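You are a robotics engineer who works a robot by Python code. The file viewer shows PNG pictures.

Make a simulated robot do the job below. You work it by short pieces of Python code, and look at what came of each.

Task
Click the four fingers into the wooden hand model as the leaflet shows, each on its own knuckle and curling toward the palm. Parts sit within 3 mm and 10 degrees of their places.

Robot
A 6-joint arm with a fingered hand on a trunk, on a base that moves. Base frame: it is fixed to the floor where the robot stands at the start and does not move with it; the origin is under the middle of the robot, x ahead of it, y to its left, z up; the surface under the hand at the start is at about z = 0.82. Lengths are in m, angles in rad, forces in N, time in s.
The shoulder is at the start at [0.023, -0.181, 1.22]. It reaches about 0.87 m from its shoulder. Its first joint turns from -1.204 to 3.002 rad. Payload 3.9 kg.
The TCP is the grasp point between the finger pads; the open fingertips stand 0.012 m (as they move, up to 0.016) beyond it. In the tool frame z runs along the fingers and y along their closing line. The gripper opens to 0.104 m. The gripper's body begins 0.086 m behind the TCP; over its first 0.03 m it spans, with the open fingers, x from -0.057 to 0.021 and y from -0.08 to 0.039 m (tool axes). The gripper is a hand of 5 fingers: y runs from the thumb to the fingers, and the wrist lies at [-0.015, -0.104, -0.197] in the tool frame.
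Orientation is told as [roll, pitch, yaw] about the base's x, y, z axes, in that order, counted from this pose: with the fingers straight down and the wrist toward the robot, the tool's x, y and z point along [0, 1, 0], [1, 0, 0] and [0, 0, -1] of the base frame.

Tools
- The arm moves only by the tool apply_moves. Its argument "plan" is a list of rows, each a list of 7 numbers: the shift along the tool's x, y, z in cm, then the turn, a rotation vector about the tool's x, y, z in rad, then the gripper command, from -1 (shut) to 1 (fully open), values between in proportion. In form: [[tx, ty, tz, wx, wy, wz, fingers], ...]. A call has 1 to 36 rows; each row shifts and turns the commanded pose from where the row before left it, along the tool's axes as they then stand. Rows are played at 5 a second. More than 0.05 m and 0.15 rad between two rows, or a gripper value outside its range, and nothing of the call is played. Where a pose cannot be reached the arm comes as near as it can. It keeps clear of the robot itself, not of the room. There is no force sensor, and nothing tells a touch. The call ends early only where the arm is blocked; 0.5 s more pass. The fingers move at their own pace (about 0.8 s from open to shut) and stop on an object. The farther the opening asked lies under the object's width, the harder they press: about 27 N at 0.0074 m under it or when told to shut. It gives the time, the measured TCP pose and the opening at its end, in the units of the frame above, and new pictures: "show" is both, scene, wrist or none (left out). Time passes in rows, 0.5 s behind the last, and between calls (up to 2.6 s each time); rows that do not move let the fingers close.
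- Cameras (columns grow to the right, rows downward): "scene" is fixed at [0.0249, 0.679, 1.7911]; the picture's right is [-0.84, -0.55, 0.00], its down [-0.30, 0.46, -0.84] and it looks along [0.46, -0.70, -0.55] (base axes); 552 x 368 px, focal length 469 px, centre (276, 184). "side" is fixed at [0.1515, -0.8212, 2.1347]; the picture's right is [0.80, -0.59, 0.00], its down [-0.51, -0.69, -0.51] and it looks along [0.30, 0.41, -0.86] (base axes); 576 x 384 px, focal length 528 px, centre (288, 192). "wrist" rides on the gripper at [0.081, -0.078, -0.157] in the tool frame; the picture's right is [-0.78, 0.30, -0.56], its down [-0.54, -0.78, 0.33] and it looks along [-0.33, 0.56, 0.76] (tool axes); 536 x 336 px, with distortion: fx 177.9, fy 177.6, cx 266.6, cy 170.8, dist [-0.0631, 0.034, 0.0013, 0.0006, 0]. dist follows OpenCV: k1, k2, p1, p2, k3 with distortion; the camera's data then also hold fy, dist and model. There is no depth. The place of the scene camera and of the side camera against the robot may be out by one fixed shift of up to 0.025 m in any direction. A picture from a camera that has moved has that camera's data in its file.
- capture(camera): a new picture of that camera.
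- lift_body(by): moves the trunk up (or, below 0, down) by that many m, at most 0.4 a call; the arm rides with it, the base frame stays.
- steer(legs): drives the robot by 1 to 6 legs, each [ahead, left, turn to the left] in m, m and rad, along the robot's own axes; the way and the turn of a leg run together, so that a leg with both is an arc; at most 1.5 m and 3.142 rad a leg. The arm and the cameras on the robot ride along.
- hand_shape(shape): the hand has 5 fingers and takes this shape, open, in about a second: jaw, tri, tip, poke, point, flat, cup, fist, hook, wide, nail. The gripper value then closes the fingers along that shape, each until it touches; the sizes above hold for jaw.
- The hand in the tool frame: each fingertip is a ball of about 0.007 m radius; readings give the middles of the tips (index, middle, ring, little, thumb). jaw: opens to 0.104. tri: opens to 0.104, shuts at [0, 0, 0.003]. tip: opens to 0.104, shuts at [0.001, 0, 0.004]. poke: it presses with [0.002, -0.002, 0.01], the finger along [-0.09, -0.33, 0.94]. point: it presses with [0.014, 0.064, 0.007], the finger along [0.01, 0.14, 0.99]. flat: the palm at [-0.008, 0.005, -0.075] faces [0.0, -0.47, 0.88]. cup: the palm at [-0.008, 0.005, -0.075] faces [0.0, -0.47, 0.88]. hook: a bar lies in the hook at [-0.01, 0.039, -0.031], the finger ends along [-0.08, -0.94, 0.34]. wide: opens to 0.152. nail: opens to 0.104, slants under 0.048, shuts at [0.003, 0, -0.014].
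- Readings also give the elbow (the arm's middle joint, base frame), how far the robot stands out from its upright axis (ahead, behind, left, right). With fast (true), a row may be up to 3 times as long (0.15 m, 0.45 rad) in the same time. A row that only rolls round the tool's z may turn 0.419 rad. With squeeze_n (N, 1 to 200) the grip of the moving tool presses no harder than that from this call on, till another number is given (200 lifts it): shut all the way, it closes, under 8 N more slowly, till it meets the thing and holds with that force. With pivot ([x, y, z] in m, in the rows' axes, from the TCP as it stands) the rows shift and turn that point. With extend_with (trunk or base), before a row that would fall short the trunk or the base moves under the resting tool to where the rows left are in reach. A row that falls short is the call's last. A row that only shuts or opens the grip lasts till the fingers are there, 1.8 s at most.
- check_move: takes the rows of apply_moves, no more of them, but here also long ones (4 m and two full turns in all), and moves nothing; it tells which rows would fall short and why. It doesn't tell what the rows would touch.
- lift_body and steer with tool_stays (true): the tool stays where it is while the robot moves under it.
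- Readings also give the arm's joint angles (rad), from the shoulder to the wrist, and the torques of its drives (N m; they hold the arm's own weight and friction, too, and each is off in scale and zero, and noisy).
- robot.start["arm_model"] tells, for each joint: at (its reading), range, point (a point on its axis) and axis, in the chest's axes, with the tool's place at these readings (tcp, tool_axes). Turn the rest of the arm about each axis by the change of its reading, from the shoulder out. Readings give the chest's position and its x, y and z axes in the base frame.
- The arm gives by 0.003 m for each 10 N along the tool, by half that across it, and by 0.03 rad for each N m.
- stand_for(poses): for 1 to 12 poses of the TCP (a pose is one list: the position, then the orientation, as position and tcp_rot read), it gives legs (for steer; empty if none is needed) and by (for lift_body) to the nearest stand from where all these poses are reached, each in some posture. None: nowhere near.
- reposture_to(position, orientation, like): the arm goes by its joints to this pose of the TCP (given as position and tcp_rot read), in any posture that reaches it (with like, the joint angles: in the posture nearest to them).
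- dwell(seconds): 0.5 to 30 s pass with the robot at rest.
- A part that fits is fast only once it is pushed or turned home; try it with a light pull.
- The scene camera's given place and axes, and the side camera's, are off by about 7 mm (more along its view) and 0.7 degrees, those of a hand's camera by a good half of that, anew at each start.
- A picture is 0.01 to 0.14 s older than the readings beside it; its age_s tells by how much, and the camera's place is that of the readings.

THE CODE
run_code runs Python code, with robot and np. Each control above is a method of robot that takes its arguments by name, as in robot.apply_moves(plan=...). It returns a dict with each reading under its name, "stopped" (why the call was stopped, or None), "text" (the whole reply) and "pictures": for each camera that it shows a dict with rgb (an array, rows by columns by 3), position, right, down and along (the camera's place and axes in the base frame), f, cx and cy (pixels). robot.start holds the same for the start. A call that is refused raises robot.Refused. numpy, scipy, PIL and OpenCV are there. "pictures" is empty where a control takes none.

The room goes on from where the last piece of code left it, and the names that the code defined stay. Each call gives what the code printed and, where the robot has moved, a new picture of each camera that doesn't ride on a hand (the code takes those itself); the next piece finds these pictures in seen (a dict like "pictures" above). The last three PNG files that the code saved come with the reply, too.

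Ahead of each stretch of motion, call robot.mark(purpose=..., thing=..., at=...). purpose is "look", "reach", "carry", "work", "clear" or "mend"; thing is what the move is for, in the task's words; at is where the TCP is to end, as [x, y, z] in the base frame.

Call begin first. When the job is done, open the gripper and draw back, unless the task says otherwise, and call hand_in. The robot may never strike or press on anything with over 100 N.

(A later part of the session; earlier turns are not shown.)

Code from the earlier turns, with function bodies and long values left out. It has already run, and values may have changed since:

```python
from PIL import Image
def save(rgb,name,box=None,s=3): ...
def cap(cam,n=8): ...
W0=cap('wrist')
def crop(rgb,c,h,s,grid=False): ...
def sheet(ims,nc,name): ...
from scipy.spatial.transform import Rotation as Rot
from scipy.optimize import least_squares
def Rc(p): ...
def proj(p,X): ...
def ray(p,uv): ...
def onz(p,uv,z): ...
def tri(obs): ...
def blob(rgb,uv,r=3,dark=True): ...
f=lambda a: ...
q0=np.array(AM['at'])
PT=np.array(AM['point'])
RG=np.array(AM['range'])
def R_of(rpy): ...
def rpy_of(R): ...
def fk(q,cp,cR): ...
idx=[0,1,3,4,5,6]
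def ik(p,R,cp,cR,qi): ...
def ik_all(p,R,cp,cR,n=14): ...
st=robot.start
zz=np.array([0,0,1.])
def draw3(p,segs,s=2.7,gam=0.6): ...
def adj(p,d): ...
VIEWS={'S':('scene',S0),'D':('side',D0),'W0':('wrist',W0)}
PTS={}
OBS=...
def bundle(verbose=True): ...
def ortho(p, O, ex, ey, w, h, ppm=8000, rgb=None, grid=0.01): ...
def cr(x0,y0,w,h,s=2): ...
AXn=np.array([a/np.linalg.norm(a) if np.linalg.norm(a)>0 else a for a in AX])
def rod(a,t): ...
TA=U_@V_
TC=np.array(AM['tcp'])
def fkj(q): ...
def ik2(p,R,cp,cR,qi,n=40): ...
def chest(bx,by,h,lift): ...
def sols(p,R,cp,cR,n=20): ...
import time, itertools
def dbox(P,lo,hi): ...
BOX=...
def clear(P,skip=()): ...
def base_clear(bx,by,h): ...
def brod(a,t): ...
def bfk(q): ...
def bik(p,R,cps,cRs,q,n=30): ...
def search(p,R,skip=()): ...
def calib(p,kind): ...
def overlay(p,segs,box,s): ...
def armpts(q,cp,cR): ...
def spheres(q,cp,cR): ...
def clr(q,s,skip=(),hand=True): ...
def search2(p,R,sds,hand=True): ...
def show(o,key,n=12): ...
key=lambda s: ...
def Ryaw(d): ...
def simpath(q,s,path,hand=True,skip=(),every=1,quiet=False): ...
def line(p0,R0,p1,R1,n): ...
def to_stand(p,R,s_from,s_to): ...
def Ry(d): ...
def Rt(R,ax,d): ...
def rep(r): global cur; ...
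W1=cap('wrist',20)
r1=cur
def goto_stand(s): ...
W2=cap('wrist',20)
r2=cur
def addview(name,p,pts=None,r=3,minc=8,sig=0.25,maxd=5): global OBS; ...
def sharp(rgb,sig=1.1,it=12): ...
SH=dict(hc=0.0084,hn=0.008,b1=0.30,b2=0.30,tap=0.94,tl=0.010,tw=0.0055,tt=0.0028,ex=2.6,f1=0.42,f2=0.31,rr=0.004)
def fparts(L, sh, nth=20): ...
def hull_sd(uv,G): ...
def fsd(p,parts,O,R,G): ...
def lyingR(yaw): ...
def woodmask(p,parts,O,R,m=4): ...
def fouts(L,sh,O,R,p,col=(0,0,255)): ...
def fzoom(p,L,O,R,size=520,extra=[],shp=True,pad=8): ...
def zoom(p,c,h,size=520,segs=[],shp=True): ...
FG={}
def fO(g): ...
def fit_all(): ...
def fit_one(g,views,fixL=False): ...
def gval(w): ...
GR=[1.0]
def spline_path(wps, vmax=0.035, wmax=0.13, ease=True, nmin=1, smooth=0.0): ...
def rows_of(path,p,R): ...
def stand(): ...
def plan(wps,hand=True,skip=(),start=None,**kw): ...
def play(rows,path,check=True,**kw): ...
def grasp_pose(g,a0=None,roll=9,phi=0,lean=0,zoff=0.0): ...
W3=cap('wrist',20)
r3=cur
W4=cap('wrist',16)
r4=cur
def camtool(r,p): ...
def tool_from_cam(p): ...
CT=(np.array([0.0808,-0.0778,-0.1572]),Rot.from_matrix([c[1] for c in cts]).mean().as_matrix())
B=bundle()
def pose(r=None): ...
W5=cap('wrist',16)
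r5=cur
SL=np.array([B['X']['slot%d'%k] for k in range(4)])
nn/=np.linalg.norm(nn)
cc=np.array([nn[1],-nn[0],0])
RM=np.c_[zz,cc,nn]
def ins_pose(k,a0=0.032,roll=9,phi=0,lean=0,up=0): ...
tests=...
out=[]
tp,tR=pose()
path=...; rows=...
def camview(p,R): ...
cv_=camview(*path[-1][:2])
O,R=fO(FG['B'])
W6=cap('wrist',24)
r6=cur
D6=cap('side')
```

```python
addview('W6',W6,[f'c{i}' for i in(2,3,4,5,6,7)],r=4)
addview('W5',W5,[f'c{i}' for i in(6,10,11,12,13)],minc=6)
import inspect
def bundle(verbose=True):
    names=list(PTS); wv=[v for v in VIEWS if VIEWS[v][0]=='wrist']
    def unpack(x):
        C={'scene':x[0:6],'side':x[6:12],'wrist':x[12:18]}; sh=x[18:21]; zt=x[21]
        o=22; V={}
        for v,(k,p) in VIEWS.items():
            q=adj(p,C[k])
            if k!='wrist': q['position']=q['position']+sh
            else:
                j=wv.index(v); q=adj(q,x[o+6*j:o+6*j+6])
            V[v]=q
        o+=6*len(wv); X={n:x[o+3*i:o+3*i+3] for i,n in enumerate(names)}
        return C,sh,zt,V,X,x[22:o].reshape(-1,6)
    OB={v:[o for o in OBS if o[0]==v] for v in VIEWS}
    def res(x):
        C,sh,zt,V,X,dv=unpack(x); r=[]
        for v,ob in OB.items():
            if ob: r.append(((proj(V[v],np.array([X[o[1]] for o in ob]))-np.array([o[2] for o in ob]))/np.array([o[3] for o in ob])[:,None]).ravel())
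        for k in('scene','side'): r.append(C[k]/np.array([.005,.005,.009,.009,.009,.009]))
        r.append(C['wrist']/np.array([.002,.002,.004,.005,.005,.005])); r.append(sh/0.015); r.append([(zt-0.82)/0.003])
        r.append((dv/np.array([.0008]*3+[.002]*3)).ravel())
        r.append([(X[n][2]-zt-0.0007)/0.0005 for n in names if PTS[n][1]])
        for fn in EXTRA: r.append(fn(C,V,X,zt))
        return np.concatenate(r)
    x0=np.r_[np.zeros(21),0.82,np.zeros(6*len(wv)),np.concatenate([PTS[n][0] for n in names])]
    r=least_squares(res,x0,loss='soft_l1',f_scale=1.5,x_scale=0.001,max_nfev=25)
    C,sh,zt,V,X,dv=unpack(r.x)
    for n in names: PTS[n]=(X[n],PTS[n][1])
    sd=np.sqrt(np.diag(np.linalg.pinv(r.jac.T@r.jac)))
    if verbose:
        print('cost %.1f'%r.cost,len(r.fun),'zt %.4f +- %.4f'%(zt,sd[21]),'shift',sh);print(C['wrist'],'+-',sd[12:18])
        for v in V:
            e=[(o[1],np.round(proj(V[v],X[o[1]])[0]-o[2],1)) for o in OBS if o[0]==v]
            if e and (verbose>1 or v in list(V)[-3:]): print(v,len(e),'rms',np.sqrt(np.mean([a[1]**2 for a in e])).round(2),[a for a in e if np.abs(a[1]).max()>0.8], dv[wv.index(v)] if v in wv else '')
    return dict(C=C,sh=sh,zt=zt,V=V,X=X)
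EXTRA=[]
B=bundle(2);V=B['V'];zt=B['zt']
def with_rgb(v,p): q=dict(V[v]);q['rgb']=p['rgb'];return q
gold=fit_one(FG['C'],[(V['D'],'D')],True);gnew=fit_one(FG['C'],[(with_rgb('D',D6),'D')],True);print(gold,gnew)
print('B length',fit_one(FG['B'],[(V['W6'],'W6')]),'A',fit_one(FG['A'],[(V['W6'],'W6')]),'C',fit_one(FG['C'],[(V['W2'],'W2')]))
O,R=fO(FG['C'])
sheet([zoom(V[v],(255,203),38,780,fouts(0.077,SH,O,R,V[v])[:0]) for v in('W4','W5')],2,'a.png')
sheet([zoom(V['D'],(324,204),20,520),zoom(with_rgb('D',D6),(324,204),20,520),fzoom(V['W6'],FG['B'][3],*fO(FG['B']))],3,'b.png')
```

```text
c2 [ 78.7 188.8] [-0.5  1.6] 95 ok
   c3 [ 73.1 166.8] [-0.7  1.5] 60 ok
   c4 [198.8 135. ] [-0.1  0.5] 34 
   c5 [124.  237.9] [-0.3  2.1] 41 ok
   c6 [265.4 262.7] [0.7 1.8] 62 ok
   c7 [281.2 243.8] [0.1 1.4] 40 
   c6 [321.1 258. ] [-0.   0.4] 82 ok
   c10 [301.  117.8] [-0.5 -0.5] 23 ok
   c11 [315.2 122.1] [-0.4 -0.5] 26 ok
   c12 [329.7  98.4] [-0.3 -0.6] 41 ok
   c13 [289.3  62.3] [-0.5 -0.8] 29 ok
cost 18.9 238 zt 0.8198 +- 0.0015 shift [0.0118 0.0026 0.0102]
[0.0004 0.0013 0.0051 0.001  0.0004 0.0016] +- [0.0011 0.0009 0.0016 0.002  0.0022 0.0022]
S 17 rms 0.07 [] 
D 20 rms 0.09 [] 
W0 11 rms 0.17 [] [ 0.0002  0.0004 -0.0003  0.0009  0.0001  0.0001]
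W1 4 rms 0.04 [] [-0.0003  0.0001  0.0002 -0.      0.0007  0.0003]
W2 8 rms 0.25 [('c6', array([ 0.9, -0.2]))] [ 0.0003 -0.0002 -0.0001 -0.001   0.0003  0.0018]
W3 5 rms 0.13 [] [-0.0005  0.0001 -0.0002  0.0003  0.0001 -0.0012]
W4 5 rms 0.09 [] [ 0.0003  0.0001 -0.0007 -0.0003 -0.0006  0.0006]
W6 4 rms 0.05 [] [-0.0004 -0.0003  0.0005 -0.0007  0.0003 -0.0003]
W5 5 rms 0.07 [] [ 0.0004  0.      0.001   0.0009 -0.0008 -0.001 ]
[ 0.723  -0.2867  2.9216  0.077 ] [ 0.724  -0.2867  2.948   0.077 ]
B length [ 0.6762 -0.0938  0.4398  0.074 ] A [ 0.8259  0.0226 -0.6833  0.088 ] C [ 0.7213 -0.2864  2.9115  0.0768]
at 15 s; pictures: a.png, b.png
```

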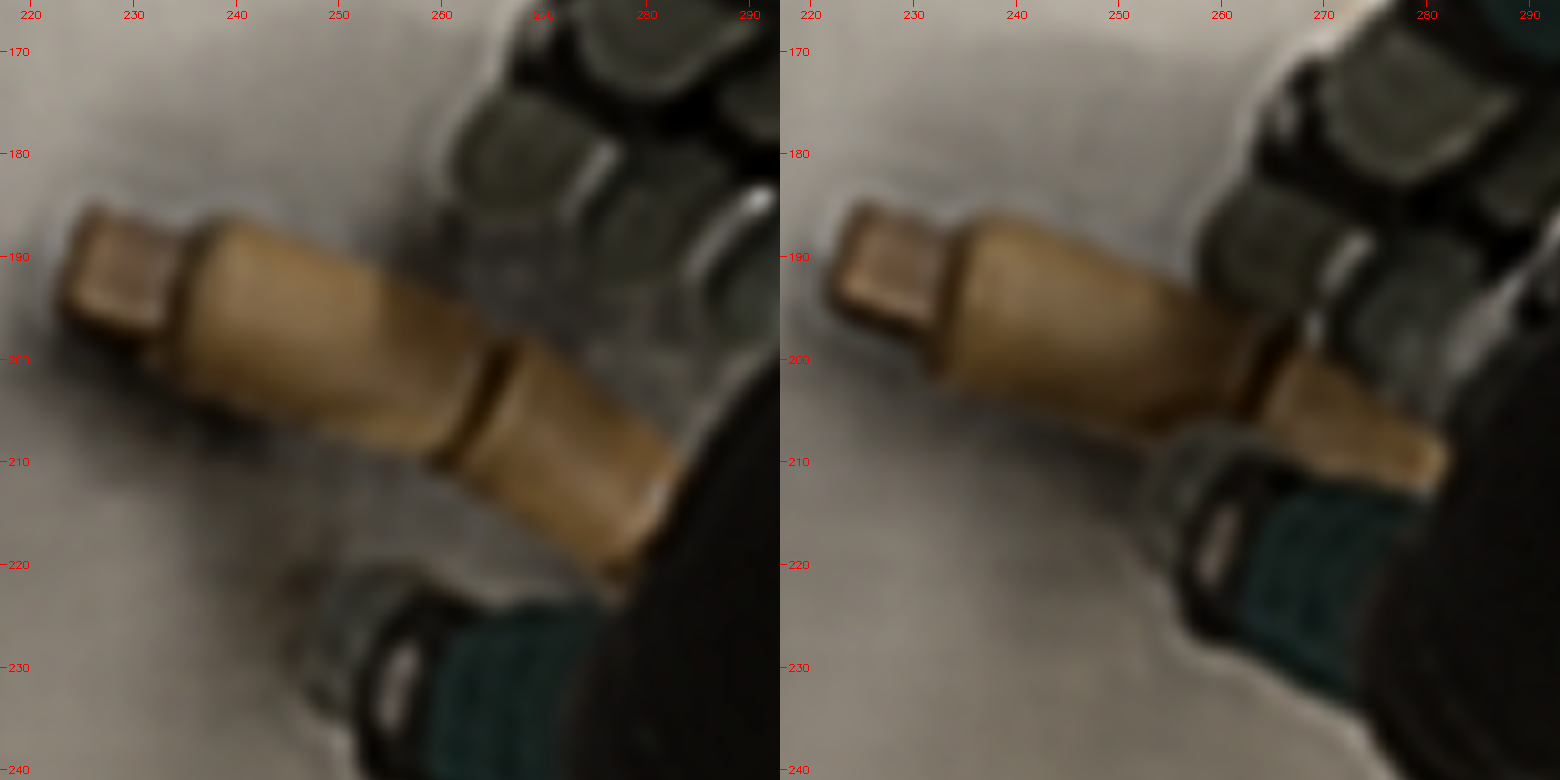

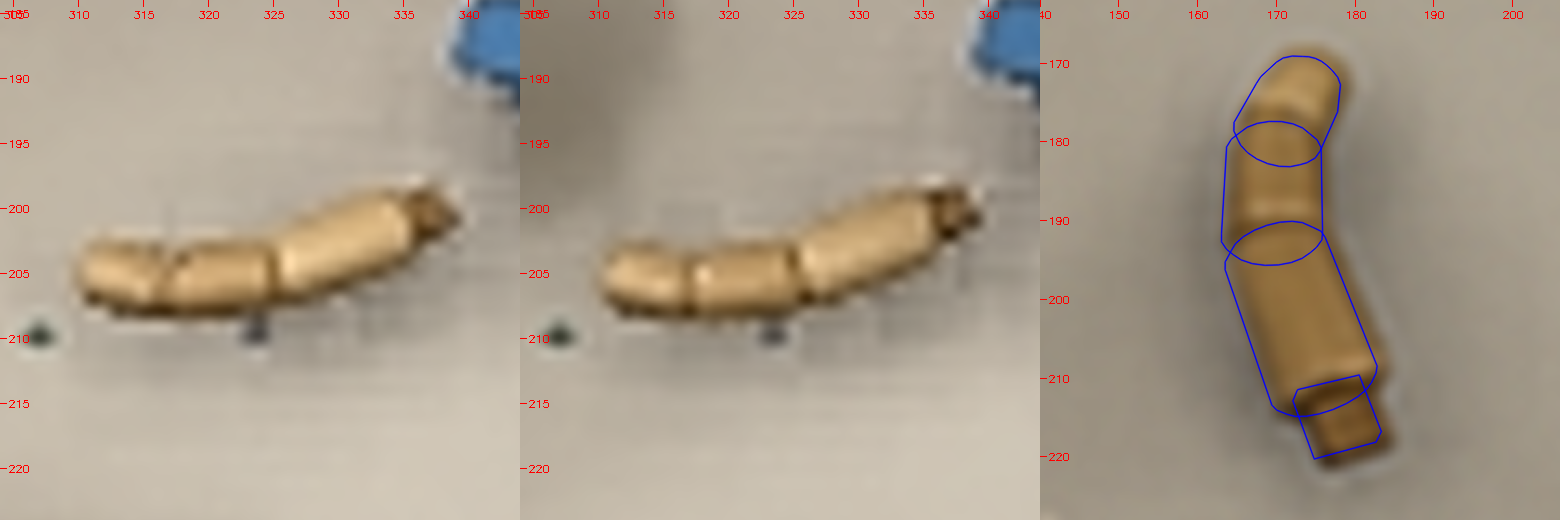

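```python
KOBS=[(st,W0),(r1,W1),(r2,W2),(r3,W3),(r4,W4),(r5,W5),(r6,W6)]
def chest_of(r):
    U_,_,V_=np.linalg.svd(np.array(r['chest axes']).T);return np.array(r['chest position']),U_@V_
def fk_lin(r):
    cp,cR=chest_of(r);q=np.array(r['joint angles'],float);R=cR.copy();t=cp.copy();cols=[];Ps=[];Rs=[]
    for i in idx:
        Ps.append(R@PT[i]+t);Rs.append(R.copy());Ri=rod(AXn[i],q[i]-q0[i]);t=R@(PT[i]-Ri@PT[i])+t;R=R@Ri
    p=R@TC+t;Ps.append(p);Rs.append(R.copy())
    for P_,R_ in zip(Ps,Rs):
        cols.append(np.r_[R_,np.zeros((3,3))]*0.002);cols.append(np.r_[np.cross(R_.T,p-P_).T,R_]*0.002)
    return p,R@TA,np.hstack(cols)
def kcal():
    global KX,CT
    A=[];b=[];W_=np.r_[[1/0.0011]*3,[1/0.002]*3]
    for r,pc in KOBS:
        p,R,J=fk_lin(r);a,Rr=pose(r)
        A.append(W_[:,None]*np.c_[J,np.zeros((6,6))]);b.append(W_*np.r_[a-p,Rot.from_matrix(Rr@R.T).as_rotvec()])
        if pc is not None:
            a,Rr=tool_from_cam(pc);E=np.zeros((6,6));E[:3,:3]=R*0.0004;E[3:,3:]=R*0.001
            A.append(W_[:,None]*np.c_[J,E]);b.append(W_*np.r_[a-p,Rot.from_matrix(Rr@R.T).as_rotvec()])
    A=np.vstack(A);b=np.concatenate(b);x=np.linalg.solve(A.T@A+np.eye(A.shape[1]),A.T@b);KX=x[:-6]
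    e=((b-A@x).reshape(-1,6)/W_);print('kcal rms',np.sqrt((e**2).mean(0)),len(e))
def fpose(r=None):
    p,R,J=fk_lin(r or cur);d=J@KX;return p+d[:3],Rot.from_rotvec(d[3:]).as_matrix()@R
kcal()
for r_,p_ in KOBS: print(fpose(r_)[0],np.array(r_['position']),tool_from_cam(p_)[0])
def fused(r,p):
    a,R=fpose(r);a2,R2_=tool_from_cam(p);a=0.75*a+0.25*a2;R=Rot.from_rotvec(0.25*Rot.from_matrix(R2_@R.T).as_rotvec()).as_matrix()@R
    q=dict(p);q['right'],q['down'],q['along']=(R@CT[1]).T;q['position']=a+R@CT[0];q['tool']=(a,R);return q
RAW={'W0':(st,W0),'W1':(r1,W1),'W2':(r2,W2),'W3':(r3,W3),'W4':(r4,W4),'W5':(r5,W5),'W6':(r6,W6)}
def refuse():
    kcal()
    for v,(r_,p_) in RAW.items(): VIEWS[v]=('wrist',fused(r_,p_))
refuse()
OBS.append(('W6','c4',blob(W6['rgb'],(198.7,135.5),2)[0],0.3));OBS.append(('W6','c7',blob(W6['rgb'],(281.3,245.2),3)[0],0.3))
B=bundle(2);V=B['V'];zt=B['zt']
FG['B']=fit_one(np.r_[FG['B'][:3],0.076],[(V['W6'],'W6'),(V['D'],'D'),(V['S'],'S')],True);FG['B'][3]=0.076;print(FG['B'])
gB,RB=grasp_pose(FG['B']);print(gB,np.degrees(rpy_of(RB)))
for s in[stand(),(0.08,0.1,0.45,0),(0.08,0.09,0.55,0),(0.09,0.05,0.45,0),(0.09,0.1,0.6,0)]:
    q,w=simpath(np.array([0.6,0.6,0,1.0,1.1,-1.7,-1.5]),s,[(gB,RB),(gB+[0,0,.025],RB)],quiet=True);print(s,round(base_clear(*s[:3]),3),q[idx].round(2),{k:float(v) for k,v in w.items()})
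```

```text
kcal rms [0.0005 0.0007 0.0008 0.0009 0.0012 0.0013] 14
[ 0.4895 -0.2754  1.0644] [ 0.4895 -0.2765  1.064 ] [ 0.4894 -0.2745  1.0649]
[ 0.4433 -0.5335  0.8993] [ 0.443  -0.5344  0.8998] [ 0.442  -0.5334  0.8994]
[ 0.6479 -0.2785  0.8998] [ 0.6485 -0.2778  0.899 ] [ 0.6483 -0.2773  0.899 ]
[ 0.6887 -0.2782  0.859 ] [ 0.6883 -0.2787  0.8587] [ 0.6883 -0.2789  0.8594]
[ 0.6904 -0.2772  0.8345] [ 0.6909 -0.2772  0.8368] [ 0.6905 -0.2778  0.8339]
[ 0.6905 -0.2782  0.8359] [ 0.6906 -0.2779  0.8345] [ 0.6913 -0.2775  0.8361]
[ 0.6416 -0.1625  0.9234] [ 0.6418 -0.1624  0.924 ] [ 0.6414 -0.1625  0.9231]
kcal rms [0.0005 0.0007 0.0008 0.0009 0.0012 0.0013] 14
cost 17.8 242 zt 0.8200 +- 0.0015 shift [0.012  0.0013 0.0089]
[0.0005 0.0012 0.0054 0.0008 0.0008 0.0031] +- [0.001  0.0009 0.0015 0.002  0.0022 0.0022]
S 17 rms 0.08 [] 
D 20 rms 0.09 [] 
W0 11 rms 0.17 [] [ 0.0001  0.0002 -0.0004  0.0001  0.0003 -0.0001]
W1 4 rms 0.05 [] [-0.0001  0.      0.0001 -0.      0.0002 -0.0001]
W2 8 rms 0.26 [('c6', array([ 0.9, -0.2]))] [ 0.0001  0.0004 -0.0001  0.0001  0.0007  0.0021]
W3 5 rms 0.14 [] [-0.0002 -0.0003  0.      0.     -0.     -0.0007]
W4 5 rms 0.07 [] [ 0.0002 -0.0001 -0.0002 -0.0006 -0.0007 -0.0001]
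W6 6 rms 0.1 [] [-0.0002 -0.0001  0.0004 -0.0002 -0.0002 -0.0001]
W5 5 rms 0.03 [] [ 0.0001  0.0001  0.0004  0.0008 -0.0003 -0.0001]
[ 0.6754 -0.0945  0.436   0.076 ]
[ 0.7043 -0.081   0.8323] [  0.     0.   105.98]
(0.0715, 0.1055, 0.294, -9.999999999998899e-05) 0.053 [ 1.03  0.42  0.68  0.87 -1.86 -1.74] {'mg': 0.14, 'sv': 0.012, 'e': 0.0001, 'shelf': -0.001}
(0.08, 0.1, 0.45, 0) 0.036 [ 0.71  0.67  1.09  1.21 -1.86 -1.51] {'mg': 0.15, 'sv': 0.047, 'e': 0.0, 'shelf': -0.002}
(0.08, 0.09, 0.55, 0) 0.03 [ 0.53  0.84  1.21  1.41 -1.76 -1.43] {'mg': 0.25, 'sv': 0.051, 'e': 0.0, 'shelf': -0.001}
(0.09, 0.05, 0.45, 0) 0.026 [ 0.67  0.6   1.23  1.19 -1.85 -1.39] {'mg': 0.16, 'sv': 0.06, 'e': 0.0, 'shelf': -0.001}
(0.09, 0.1, 0.6, 0) 0.017 [ 0.35  1.01  1.3   1.6  -1.64 -1.4 ] {'mg': 0.37, 'sv': 0.049, 'e': 0.0, 'shelf': -0.001}
at 15 s; pictures: none, as the robot has not moved
```

```python
segs=[(np.array([[x,y,z] for y in np.linspace(-0.68,0.14,30)]),c) for x,z,c in[(0.725,1.14,(255,0,0)),(0.725,1.16,(0,0,255))]]
sheet([zoom(V['S'],(150,212),22,520,segs),zoom(V['W6'],(490,100),60,520,segs),zoom(V['W0'],(450,170),40,520,segs)],3,'a.png')
def plane(p,u1,u2):
    n=np.cross(ray(p,u1),ray(p,u2));n/=np.linalg.norm(n);return n,n@p['position']
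pl=[plane(V['W6'],(1400/3,0),(1586/3,452/3)),plane(V['S'],(152.5,224),(262,146))]
A_=np.array([[n[0],n[2]] for n,d in pl]);print(np.linalg.solve(A_,[d-n[1]*(-0.1) for n,d in pl]))
```

```text
code22:48: RuntimeWarning: invalid value encountered in cast
  else: cv2.polylines(im,[(uv*16).round().astype(np.int32)],False,col,1,cv2.LINE_AA,4)
[0.7214 1.1457]
at 15 s; pictures: a.png
```

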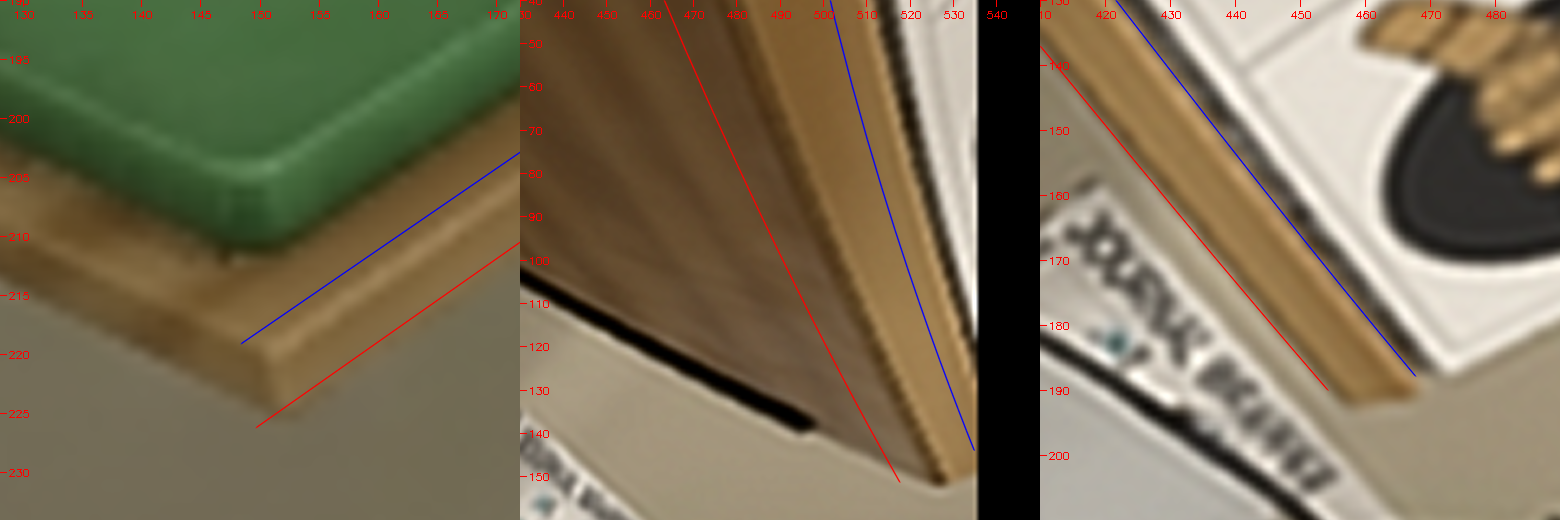

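```python
BOX['shelf']=([0.716,-0.68,1.144],[0.96,0.145,1.17]);BOX['leaf']=([0.722,-0.68,1.16],[0.96,-0.25,1.45])
def pose(r=None):
    if r is not None: return np.array(r['position']),R_of(r['tcp_rot'])
    return fpose(cur)
sB=(0.08,0.09,0.52,0)
preB=np.array([0.672,-0.095,0.868]);RpreB=Ry(-22)@Ryaw(102)
p1,R1_=to_stand(preB,RpreB,sB,stand());print(p1)
rows,path=plan([([0.62,-0.185,0.905],Ry(-24)@Ryaw(35),gval(0.036)),(p1,R1_,gval(0.036))],wmax=0.145)
qe,_=simpath(np.array(cur['joint angles']),stand(),[(a,b) for a,b,_ in path],every=3)
for t in np.linspace(0,1,4):
    s=tuple(np.array(stand())+t*(np.array(sB)-stand()));c=clr(qe,s);print(armpts(qe,*chest(*s))[2].round(3),min(c,key=c.get),round(min(c.values()),3))
_=simpath(qe,sB,line(preB,RpreB,gB+[-0.008,-0.003,0.012],RB,3)+[(gB-[0,0,.003],RB)])
```

```text
[ 0.607  -0.2075  0.868 ]
15 rows [-0.76  1.75  1.53 -0.27  0.53  0.8 ] {'mg': 0.39, 'sv': 0.0, 'e': 0.0732}
0 [ 0.64  -0.164  0.922] [-0.11  0.73  2.1  -0.03 -1.13  1.05] e 0.0000 mg 0.41 sv 0.051 mthumb 0.1
3 [ 0.631 -0.174  0.914] [-0.6   1.42  2.   -0.24 -0.59  1.68] e 0.0077 mg 0.51 sv 0.002 mthumb 0.113
6 [ 0.621 -0.183  0.906] [-0.64  1.46  1.78 -0.54 -0.14  1.68] e 0.0341 mg 0.52 sv 0.000 table 0.113
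9 [ 0.615 -0.193  0.892] [-0.68  1.56  1.62 -0.53  0.15  1.46] e 0.0450 mg 0.48 sv 0.002 table 0.126
12 [ 0.61  -0.203  0.876] [-0.64  1.61  1.56 -0.44  0.47  1.04] e 0.0000 mg 0.51 sv 0.018 table 0.149
14 [ 0.607 -0.207  0.868] [-0.76  1.75  1.53 -0.27  0.53  0.8 ] e 0.0000 mg 0.39 sv 0.031 shelf 0.135
[ 0.607 -0.207  0.868] shelf 0.135
[ 0.632 -0.171  0.868] shelf 0.107
[ 0.654 -0.134  0.868] shelf 0.083
[ 0.672 -0.095  0.868] shelf 0.063
0 [ 0.68  -0.091  0.86 ] [-0.95  1.94  1.43  0.07  0.66  0.66] e 0.0000 mg 0.20 sv 0.050 shelf 0.044
1 [ 0.688 -0.088  0.852] [-1.12  2.1   1.28  0.26  0.85  0.65] e 0.0000 mg 0.03 sv 0.060 shelf 0.043
2 [ 0.696 -0.084  0.844] [-1.15  2.21  1.07  0.36  1.08  0.7 ] e 0.0778 mg 0.00 sv 0.055 shelf -0.005
3 [ 0.704 -0.081  0.829] [-1.15  2.24  1.03  0.42  1.1   0.67] e 0.1165 mg 0.00 sv 0.053 shelf -0.021
at 15 s; pictures: none, as the robot has not moved
```

```python
def jpath(qa,qb,s,n,g0,g1,off=True):
    # joint-straight path as tool poses (kinematic offset of the present pose carried along)
    cp,cR=chest(*s);out=[]
    for t in np.linspace(0,1,n+1):
        a,b,_,_=fkj(qa+(qb-qa)*t);out.append((cp+cR@a,cR@b,g0+(g1-g0)*min(1,t*1.5)))
    return out
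for sB in[(0.08,0.09,0.5,0),(0.08,0.07,0.45,0),(0.07,0.08,0.5,0)]:
    qg,_=simpath(np.array([0.6,0.6,0,1.0,1.1,-1.7,-1.5]),sB,[(gB,RB)],quiet=True)
    preB=np.array([0.675,-0.094,0.862]);RpreB=Ry(-14)@Ryaw(103)
    qp,w=simpath(qg,sB,[(gB,RB)]+line(gB,RB,gB+[-0.008,-0.003,0.012],RB,1)+line(gB+[-0.008,-0.003,0.012],RB,preB,RpreB,3),quiet=True);print(sB,qg[idx].round(2),qp[idx].round(2),{k:float(v) for k,v in w.items()})
    jp=jpath(np.array(cur['joint angles']),qp,stand(),6,0,0)
    _=simpath(np.array(cur['joint angles']),stand(),[(a,b) for a,b,_ in jp])
```

```text
(0.08, 0.09, 0.5, 0) [ 0.63  0.72  1.1   1.26 -1.79 -1.52] [ 0.14  1.07  1.65  1.57 -1.31 -1.34] {'mg': 0.22, 'sv': 0.05, 'e': 0.0, 'shelf': 0.016}
0 [ 0.64  -0.158  0.925] [-0.05  0.64  2.1  -0.08 -1.21  1.02] e 0.0000 mg 0.41 sv 0.056 mthumb 0.088
1 [ 0.636 -0.169  0.885] [-0.02  0.71  2.03  0.2  -1.23  0.63] e 0.0000 mg 0.49 sv 0.058 mthumb 0.093
2 [ 0.628 -0.181  0.858] [ 0.01  0.78  1.95  0.47 -1.24  0.24] e 0.0000 mg 0.56 sv 0.058 mthumb 0.109
3 [ 0.62  -0.192  0.843] [ 0.05  0.85  1.88  0.75 -1.26 -0.16] e 0.0000 mg 0.64 sv 0.058 table 0.133
4 [ 0.615 -0.199  0.838] [ 0.08  0.92  1.8   1.02 -1.28 -0.55] e 0.0000 mg 0.71 sv 0.056 shelf 0.13
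5 [ 0.613 -0.201  0.844] [ 0.11  1.    1.73  1.3  -1.29 -0.95] e 0.0000 mg 0.71 sv 0.053 shelf 0.118
6 [ 0.616 -0.196  0.862] [ 0.14  1.07  1.65  1.57 -1.31 -1.34] e 0.0000 mg 0.70 sv 0.050 shelf 0.106
(0.08, 0.07, 0.45, 0) [ 0.71  0.6   1.06  1.14 -1.82 -1.52] [ 0.3   0.86  1.64  1.39 -1.48 -1.31] {'mg': 0.17, 'sv': 0.052, 'e': 0.0001, 'shelf': 0.016}
0 [ 0.64  -0.158  0.925] [-0.05  0.64  2.1  -0.08 -1.21  1.02] e 0.0000 mg 0.41 sv 0.056 mthumb 0.088
1 [ 0.639 -0.166  0.889] [ 0.01  0.68  2.02  0.17 -1.26  0.63] e 0.0000 mg 0.49 sv 0.060 mthumb 0.092
2 [ 0.634 -0.171  0.864] [ 0.07  0.71  1.95  0.41 -1.3   0.24] e 0.0000 mg 0.57 sv 0.062 mthumb 0.1
3 [ 0.63  -0.173  0.849] [ 0.12  0.75  1.87  0.65 -1.35 -0.15] e 0.0000 mg 0.64 sv 0.063 table 0.111
4 [ 0.628 -0.171  0.844] [ 0.18  0.79  1.8   0.9  -1.39 -0.54] e 0.0000 mg 0.62 sv 0.064 table 0.114
5 [ 0.629 -0.163  0.848] [ 0.24  0.83  1.72  1.14 -1.44 -0.92] e 0.0000 mg 0.57 sv 0.065 shelf 0.102
6 [ 0.634 -0.149  0.862] [ 0.3   0.86  1.64  1.39 -1.48 -1.31] e 0.0000 mg 0.52 sv 0.064 shelf 0.087
(0.07, 0.08, 0.5, 0) [ 0.69  0.68  1.02  1.2  -1.79 -1.55] [ 0.22  0.99  1.62  1.5  -1.38 -1.34] {'mg': 0.2, 'sv': 0.047, 'e': 0.0001, 'shelf': 0.016}
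0 [ 0.64  -0.158  0.925] [-0.05  0.64  2.1  -0.08 -1.21  1.02] e 0.0000 mg 0.41 sv 0.056 mthumb 0.088
1 [ 0.638 -0.169  0.886] [-0.    0.7   2.02  0.19 -1.24  0.63] e 0.0000 mg 0.49 sv 0.059 mthumb 0.094
2 [ 0.632 -0.18   0.86 ] [ 0.04  0.76  1.94  0.45 -1.27  0.24] e 0.0000 mg 0.57 sv 0.060 mthumb 0.108
3 [ 0.626 -0.19   0.845] [ 0.08  0.82  1.86  0.71 -1.3  -0.16] e 0.0000 mg 0.66 sv 0.060 table 0.125
4 [ 0.623 -0.195  0.84 ] [ 0.13  0.87  1.78  0.98 -1.32 -0.55] e 0.0000 mg 0.68 sv 0.060 shelf 0.123
5 [ 0.624 -0.195  0.845] [ 0.17  0.93  1.7   1.24 -1.35 -0.94] e 0.0000 mg 0.66 sv 0.058 shelf 0.109
6 [ 0.628 -0.189  0.862] [ 0.22  0.99  1.62  1.5  -1.38 -1.34] e 0.0000 mg 0.63 sv 0.055 shelf 0.096
at 15 s; pictures: none, as the robot has not moved
```

```python
sB=(0.08,0.08,0.5,0)
qg,_=simpath(np.array([0.6,0.6,0,1.0,1.1,-1.7,-1.5]),sB,[(gB,RB)],quiet=True)
preB=np.array([0.672,-0.095,0.86]);RpreB=Ry(-15)@Ryaw(103)
qp,w=simpath(qg,sB,[(gB,RB)]+line(gB,RB,preB,RpreB,4))
jp=jpath(np.array(cur['joint angles']),qp,stand(),6,0,0)
p0_,_=pose();p1,R1_=to_stand(preB,RpreB,sB,stand())
wps=[(p0_+(p1-p0_)*(i/6)*[1,1,i/6],jp[i][1] if i<6 else R1_,gval(0.036)) for i in range(1,7)]
rows,path=plan(wps,wmax=0.145)
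c=robot.check_move(plan=rows);print(c['text'])
if c['text'].startswith('every row'):
    robot.mark(purpose='mend',thing='index finger',at=[float(v) for v in gB])
    r=play(rows,path,check=False)
    KOBS.append((cur,robot.capture(camera='wrist')['pictures']['wrist']))
    robot.mark(purpose='reach',thing='index finger',at=[float(v) for v in gB])
    r=rep(robot.steer(legs=[goto_stand(sB)]))
    W7=cap('wrist',20);r7=cur;KOBS.append((r7,W7));RAW['W7']=(r7,W7);save(W7['rgb'],'a.png',None,3)
```

```text
0 [ 0.704 -0.081  0.832] [ 0.63  0.7   1.11  1.25 -1.78 -1.5 ] e 0.0000 mg 0.22 sv 0.052 shelf 0.027
1 [ 0.696 -0.085  0.839] [ 0.5   0.77  1.29  1.34 -1.7  -1.43] e 0.0000 mg 0.31 sv 0.060 shelf 0.022
2 [ 0.688 -0.088  0.846] [ 0.38  0.85  1.44  1.42 -1.59 -1.38] e 0.0001 mg 0.42 sv 0.061 shelf 0.029
3 [ 0.68  -0.092  0.853] [ 0.25  0.95  1.57  1.48 -1.45 -1.35] e 0.0001 mg 0.56 sv 0.058 shelf 0.045
4 [ 0.672 -0.095  0.86 ] [ 0.12  1.06  1.69  1.55 -1.28 -1.32] e 0.0001 mg 0.73 sv 0.051 shelf 0.054
16 rows [ 0.12  1.06  1.69  1.55 -1.28 -1.32] {'mg': 0.41, 'sv': 0.044, 'e': 0.0001}
every row is in reach
fingertips at the last pose, as now bent (base frame): [[0.612, -0.176, 0.855], [0.629, -0.175, 0.859], [0.644, -0.173, 0.867], [0.656, -0.17, 0.882], [0.618, -0.196, 0.858]]
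t 19.0 stopped None | p [0.6183, -0.1867, 0.8592] rot [-0.263, 0.059, 1.582] w 0.0342 
 q [0.124, 1.049, 0.0, 1.71, 1.524, -1.281, -1.295] base [0.0715, 0.1055, 0.294] chest [0.0551, 0.0953, 1.2228] [0.9563, 0.2887, -0.0467] 
 tq [7.56, 14.51, 0.13, 3.85, -0.39, 0.52, 0.14]
 err mm [ 3.3  4.1 -0.5] deg [ 0.03 -0.22 -0.2 ]
 tips [[0.0052, 0.025, 0.0042], [-0.011, 0.0248, 0.0037], [-0.0291, 0.0259, -0.0006], [-0.042, 0.0264, -0.0123], [-0.0005, -0.0257, 0.003]]
leg [-0.002  -0.0269] 0.20600000000000002
t 20.3 stopped None | p [0.6734, -0.0943, 0.8601] rot [-0.264, 0.063, 1.785] w 0.0342 
 q [0.124, 1.049, 0.0, 1.714, 1.522, -1.281, -1.292] base [0.0799, 0.0819, 0.497] chest [0.0645, 0.0685, 1.2225] [0.8776, 0.4771, -0.0462] 
 tq [7.66, 14.71, 0.14, 3.27, -0.22, 0.52, 0.16]
at 20 s; pictures: scene, side, a.png
```

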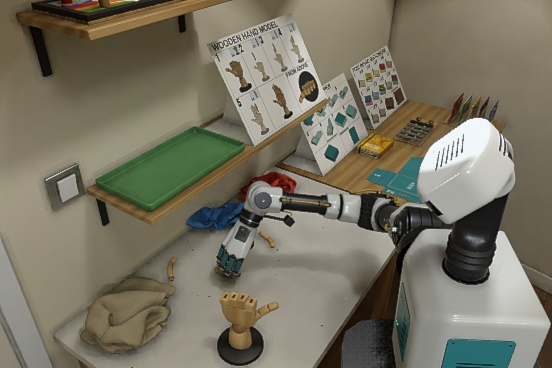

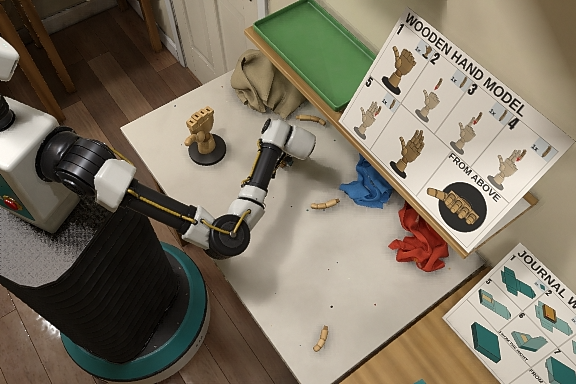

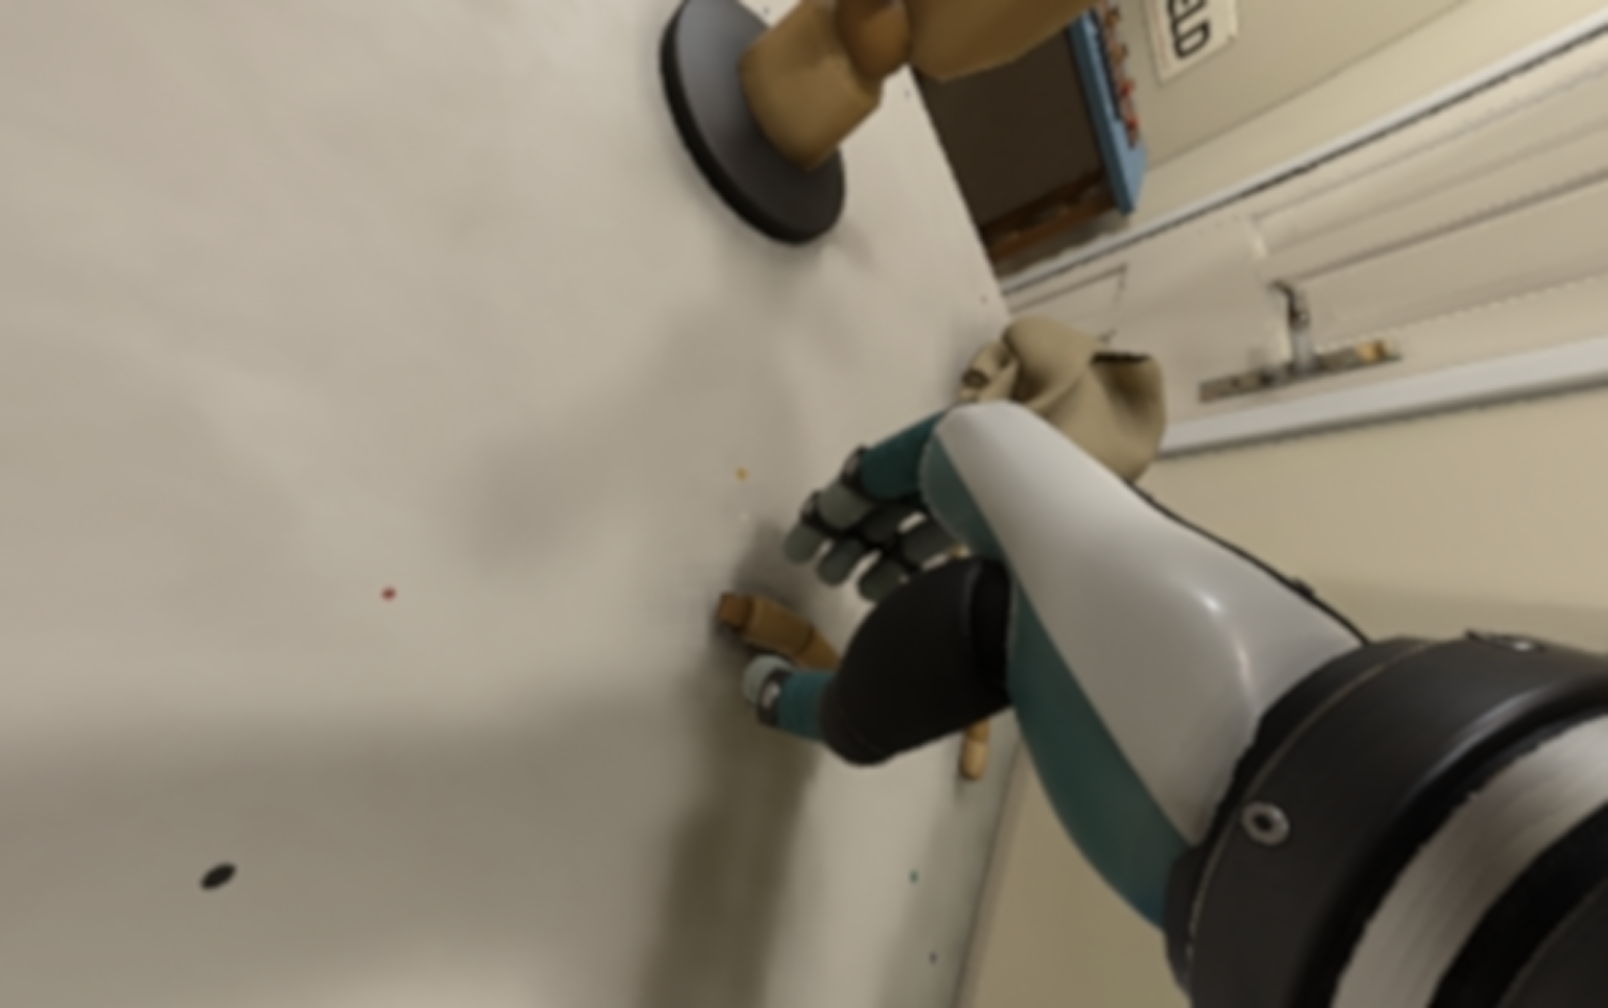

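```python
refuse();addview('W7',VIEWS['W7'][1],['c0','c1','c2','c3','c4','c5','c6','c7'],r=4)
for n,uv,rr in(('c6',(72.3,291.8),8),):
    if not any(o[0]=='W7' and o[1]==n for o in OBS): OBS.append(('W7',n,blob(W7['rgb'],uv,rr)[0],0.5))
# the small red crumb beside the index finger
u7=blob(W7['rgb'],(129.3,197.6),4)[0];u6=blob(W6['rgb'],(230.7,286.7),3)[0];u0=blob(W0['rgb'],(179.8,160.5),2)[0]
PTS['c20']=(onz(V['W6'],u6,zt),True);OBS+=[('W7','c20',u7,0.3),('W6','c20',u6,0.3),('W0','c20',u0,0.3)];print(proj(V['W2'],PTS['c20'][0]),proj(V['W3'],PTS['c20'][0]))
B=bundle(2);V=B['V'];zt=B['zt']
tp,tR=pose()
Image.fromarray(fzoom(V['W7'],FG['B'][3],*fO(FG['B']),size=900,extra=[(tp+np.array(cur['fingertips'])@tR.T,(255,255,0),0.007)],pad=25)).save('b.png')
```

```text
kcal rms [0.0006 0.0008 0.0009 0.0011 0.0013 0.0013] 18
   c0 [301.5  31.6] [-0.5 10. ] 3 
   c1 [327.6 100.7] [-0.1 -1.2] 9 
   c2 [283.5 164.1] [-0.7 -4.7] 59 
   c3 [295.3 171.3] [2.1 0.3] 18 
   c4 [303.6 293. ] [ 0.5 -1.2] 41 
   c5 [245.9 158.7] [ 0.8 -1.2] 28 ok
   c6 [ 70.1 293.4] [ 1.9 -1.6] 103 ok
[[314.4421 299.1524]] [[328.2117 308.422 ]]
cost 20.0 259 zt 0.8203 +- 0.0014 shift [0.0115 0.0009 0.0095]
[0.0003 0.0013 0.0051 0.0003 0.0006 0.0039] +- [0.001  0.0008 0.0012 0.0019 0.002  0.0021]
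S 17 rms 0.08 [] 
D 20 rms 0.08 [] 
W0 12 rms 0.17 [] [ 0.0002  0.0002 -0.0005 -0.0001  0.0004 -0.0001]
W1 4 rms 0.05 [] [-0.      0.      0.0002 -0.      0.0002  0.0001]
W2 8 rms 0.26 [('c6', array([ 0.9, -0.2]))] [ 0.0002  0.0007 -0.0001  0.0005  0.0005  0.0021]
W3 5 rms 0.14 [] [-0.0001 -0.0003 -0.     -0.0001 -0.0002 -0.0007]
W4 5 rms 0.07 [] [ 0.0003 -0.0002 -0.0002 -0.0006 -0.0008 -0.0001]
W6 7 rms 0.11 [] [-0.0002 -0.0007  0.0003 -0.0011 -0.0001 -0.    ]
W5 5 rms 0.03 [] [ 0.0002  0.0001  0.0003  0.0007 -0.0004 -0.0001]
W7 3 rms 0.09 [] [-0.0006  0.0004  0.0002  0.0009  0.0004 -0.0003]
at 20 s; pictures: b.png
```

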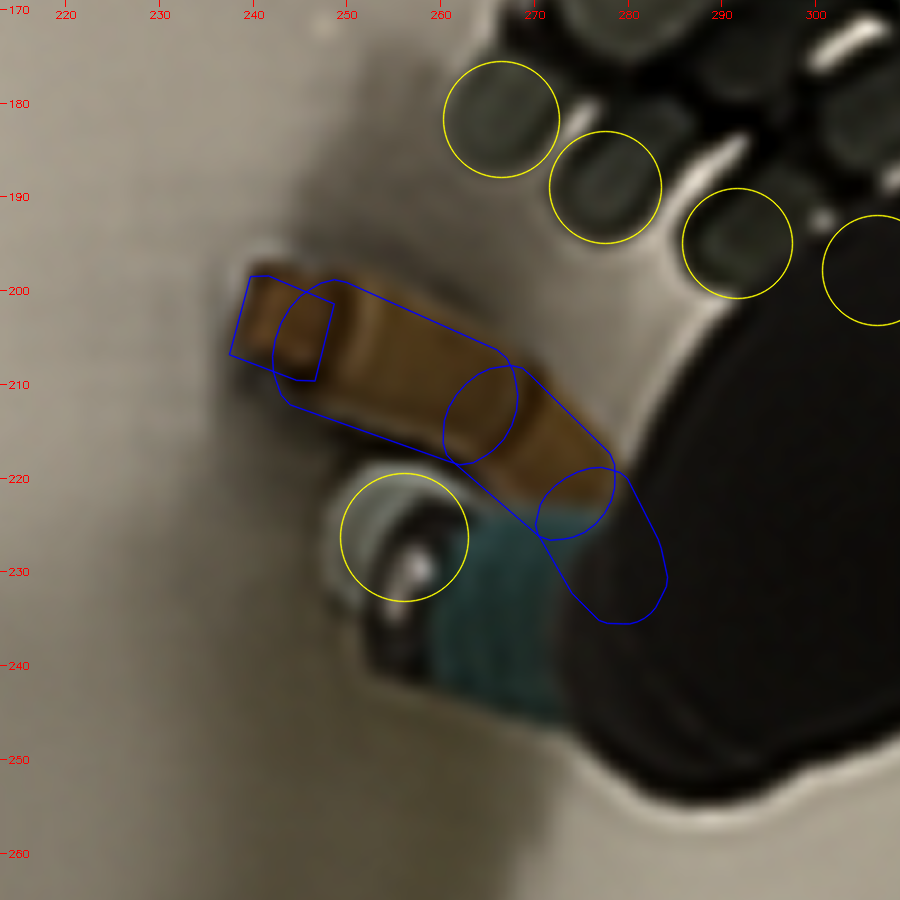

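```python
FG['B']=fit_one(FG['B'],[(V['W6'],'W6'),(V['D'],'D'),(V['W0'],'W0')],True);FG['B'][3]=0.076;print(FG['B'])
gB,RB=grasp_pose(FG['B'],a0=0.031);gB[2]=zt+0.0098;print(gB)
rows,path=plan([(gB+[-0.006,-0.002,0.012],RB,GR[0]),(gB,RB,GR[0])],vmax=0.012,wmax=0.09)
rows.append([0,0,0,0,0,0,GR[0]])
r=play(rows,path)
def snap(name,n=16):
    p=cap('wrist',n);KOBS.append((cur,p));RAW[name]=(cur,p);kcal();VIEWS[name]=('wrist',fused(cur,p));q=calib(VIEWS[name][1],'wrist');V[name]=q
    print(name,'fk',fpose()[0],'cam',tool_from_cam(p)[0],'read',cur['position']);return q
def tipseg(): tp,tR=pose();return [(tp+np.array(cur['fingertips'])@tR.T,(255,255,0),0.007)]
q=snap('W8')
Image.fromarray(fzoom(q,FG['B'][3],*fO(FG['B']),size=900,extra=tipseg(),pad=22)).save('b.png')
```

```text
[ 0.675  -0.094   0.4354  0.076 ]
[ 0.7031 -0.0809  0.8301]
6 rows [ 0.63  0.7   1.11  1.25 -1.78 -1.51] {'mg': 0.22, 'sv': 0.052, 'e': 0.0001, 'shelf': 0.017}
check: every row is in reach
fingertips at the last pose, as now bent (base frame): [[0.691, -0.06, 0.825], [0.708, -0.055, 0.825], [0.724, -0.049, 0.829], [0.737, -0.045, 0.841], [0.711, -0.107, 0.826]]
t 22.2 stopped None | p [0.7045, -0.0832, 0.8321] rot [0.0, -0.003, 1.85] w 0.0367 
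 q [0.621, 0.7, 0.0, 1.133, 1.25, -1.787, -1.487] base [0.0799, 0.0818, 0.497] chest [0.0647, 0.0689, 1.2225] [0.8778, 0.4768, -0.0465] 
 tq [10.26, 8.87, 0.19, 4.59, -0.35, 0.45, 0.06]
 err mm [ 1.3 -1.7  1.5] deg [0.16 0.02 0.04]
 tips [[0.0052, 0.025, 0.0042], [-0.011, 0.0248, 0.0037], [-0.0291, 0.0259, -0.0006], [-0.042, 0.0264, -0.0123], [0.0014, -0.0248, 0.0028]]
kcal rms [0.0005 0.0008 0.0008 0.0011 0.0012 0.0013] 20
W8 fk [ 0.7043 -0.0828  0.8317] cam [ 0.7037 -0.0829  0.8316] read [0.7045, -0.0832, 0.8321]
at 22 s; pictures: scene, side, b.png
```

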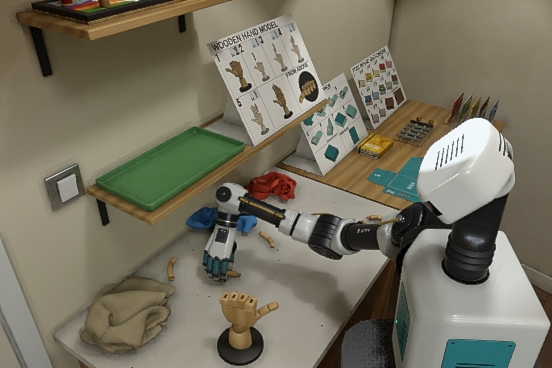

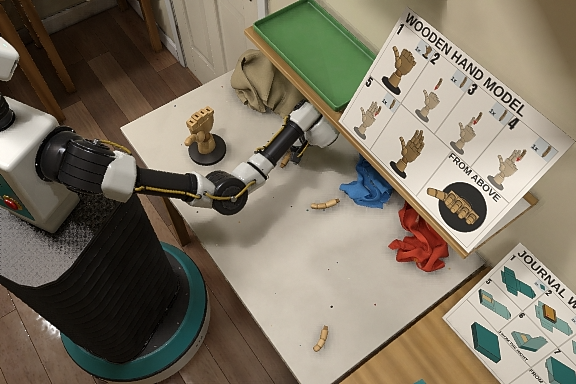

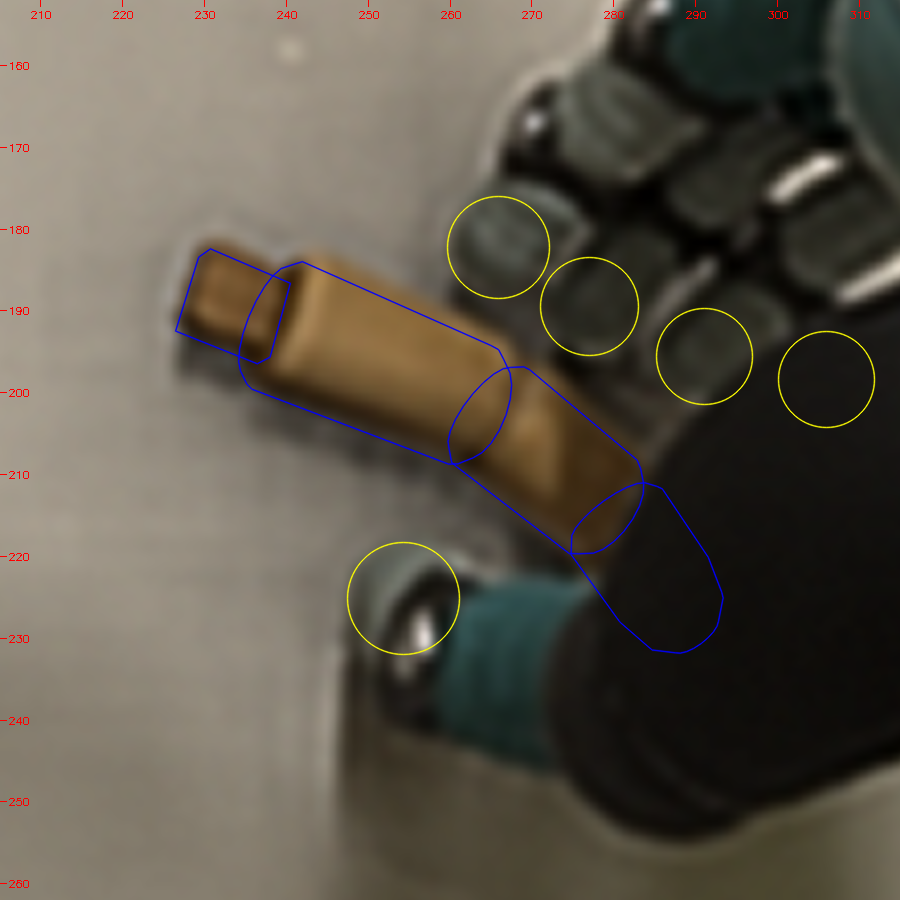

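```python
tp,tR=pose();d=tR.T@np.r_[(gB-tp)[:2],0.0003]*100
gg=gval(0.007)
rows=[[float(d[0]),float(d[1]),float(d[2]),0,0,0,gval(0.026)],[0,0,0,0,0,0,gval(0.017)],[0,0,0,0,0,0,gg],[0,0,0,0,0,0,gg]]
r=rep(robot.apply_moves(plan=rows,squeeze_n=16));GR[0]=gg;print(r['fingertips'])
q9=snap('W9')
robot.mark(purpose='carry',thing='index finger',at=[0.487,0.084,1.026])
tp,tR=pose()
rows,path=plan([(tp+[0,0,0.008],tR,gg),(tp+[-0.008,-0.002,0.015],Ry(-4)@tR,gg)],vmax=0.006)
r=play(rows,path,check=False)
q10=snap('W10')
sheet([zoom(q,(255,203),38,780) for q in(q9,q10)],2,'a.png')
```

```text
t 23.7 stopped None | p [0.7035, -0.0828, 0.8315] rot [0.0, 0.004, 1.851] w 0.012 
 q [0.616, 0.698, 0.0, 1.147, 1.244, -1.787, -1.478] base [0.08, 0.0818, 0.497] chest [0.0667, 0.067, 1.2224] [0.8778, 0.4768, -0.0467] 
 tq [10.34, 7.92, 0.22, 4.09, 0.33, 0.21, 0.07]
[[0.007, 0.0104, 0.0044], [-0.0112, 0.0106, 0.0031], [-0.0284, 0.0087, 0.0006], [-0.0433, 0.0106, -0.0119], [-0.0008, -0.0134, 0.0037]]
kcal rms [0.0007 0.0008 0.0008 0.0011 0.0012 0.0013] 22
W9 fk [ 0.705  -0.0833  0.8317] cam [ 0.7037 -0.0833  0.8321] read [0.7035, -0.0828, 0.8315]
5 rows [ 0.51  0.78  1.3   1.34 -1.72 -1.44] {'mg': 0.21, 'sv': 0.052, 'e': 0.0, 'shelf': 0.015}
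t 25.2 stopped None | p [0.694, -0.0813, 0.8462] rot [-0.061, 0.017, 1.849] w 0.0106 
 q [0.494, 0.771, 0.0, 1.342, 1.34, -1.716, -1.401] base [0.08, 0.0818, 0.497] chest [0.0666, 0.0671, 1.2218] [0.8777, 0.4768, -0.0473] 
 tq [11.93, 12.38, 0.18, 4.94, 0.0, 0.08, 0.13]
 err mm [-2.2  2.  -2.7] deg [ 0.21  0.43 -0.03]
 tips [[0.0058, 0.0121, 0.0044], [-0.0113, 0.0108, 0.0042], [-0.0268, 0.0072, 0.0003], [-0.0435, 0.0094, -0.0127], [0.0004, -0.0145, 0.0033]]
kcal rms [0.0007 0.0009 0.0009 0.001  0.0012 0.0012] 24
W10 fk [ 0.6948 -0.083   0.8444] cam [ 0.6951 -0.0823  0.8449] read [0.694, -0.0813, 0.8462]
at 25 s; pictures: scene, side, a.png
```

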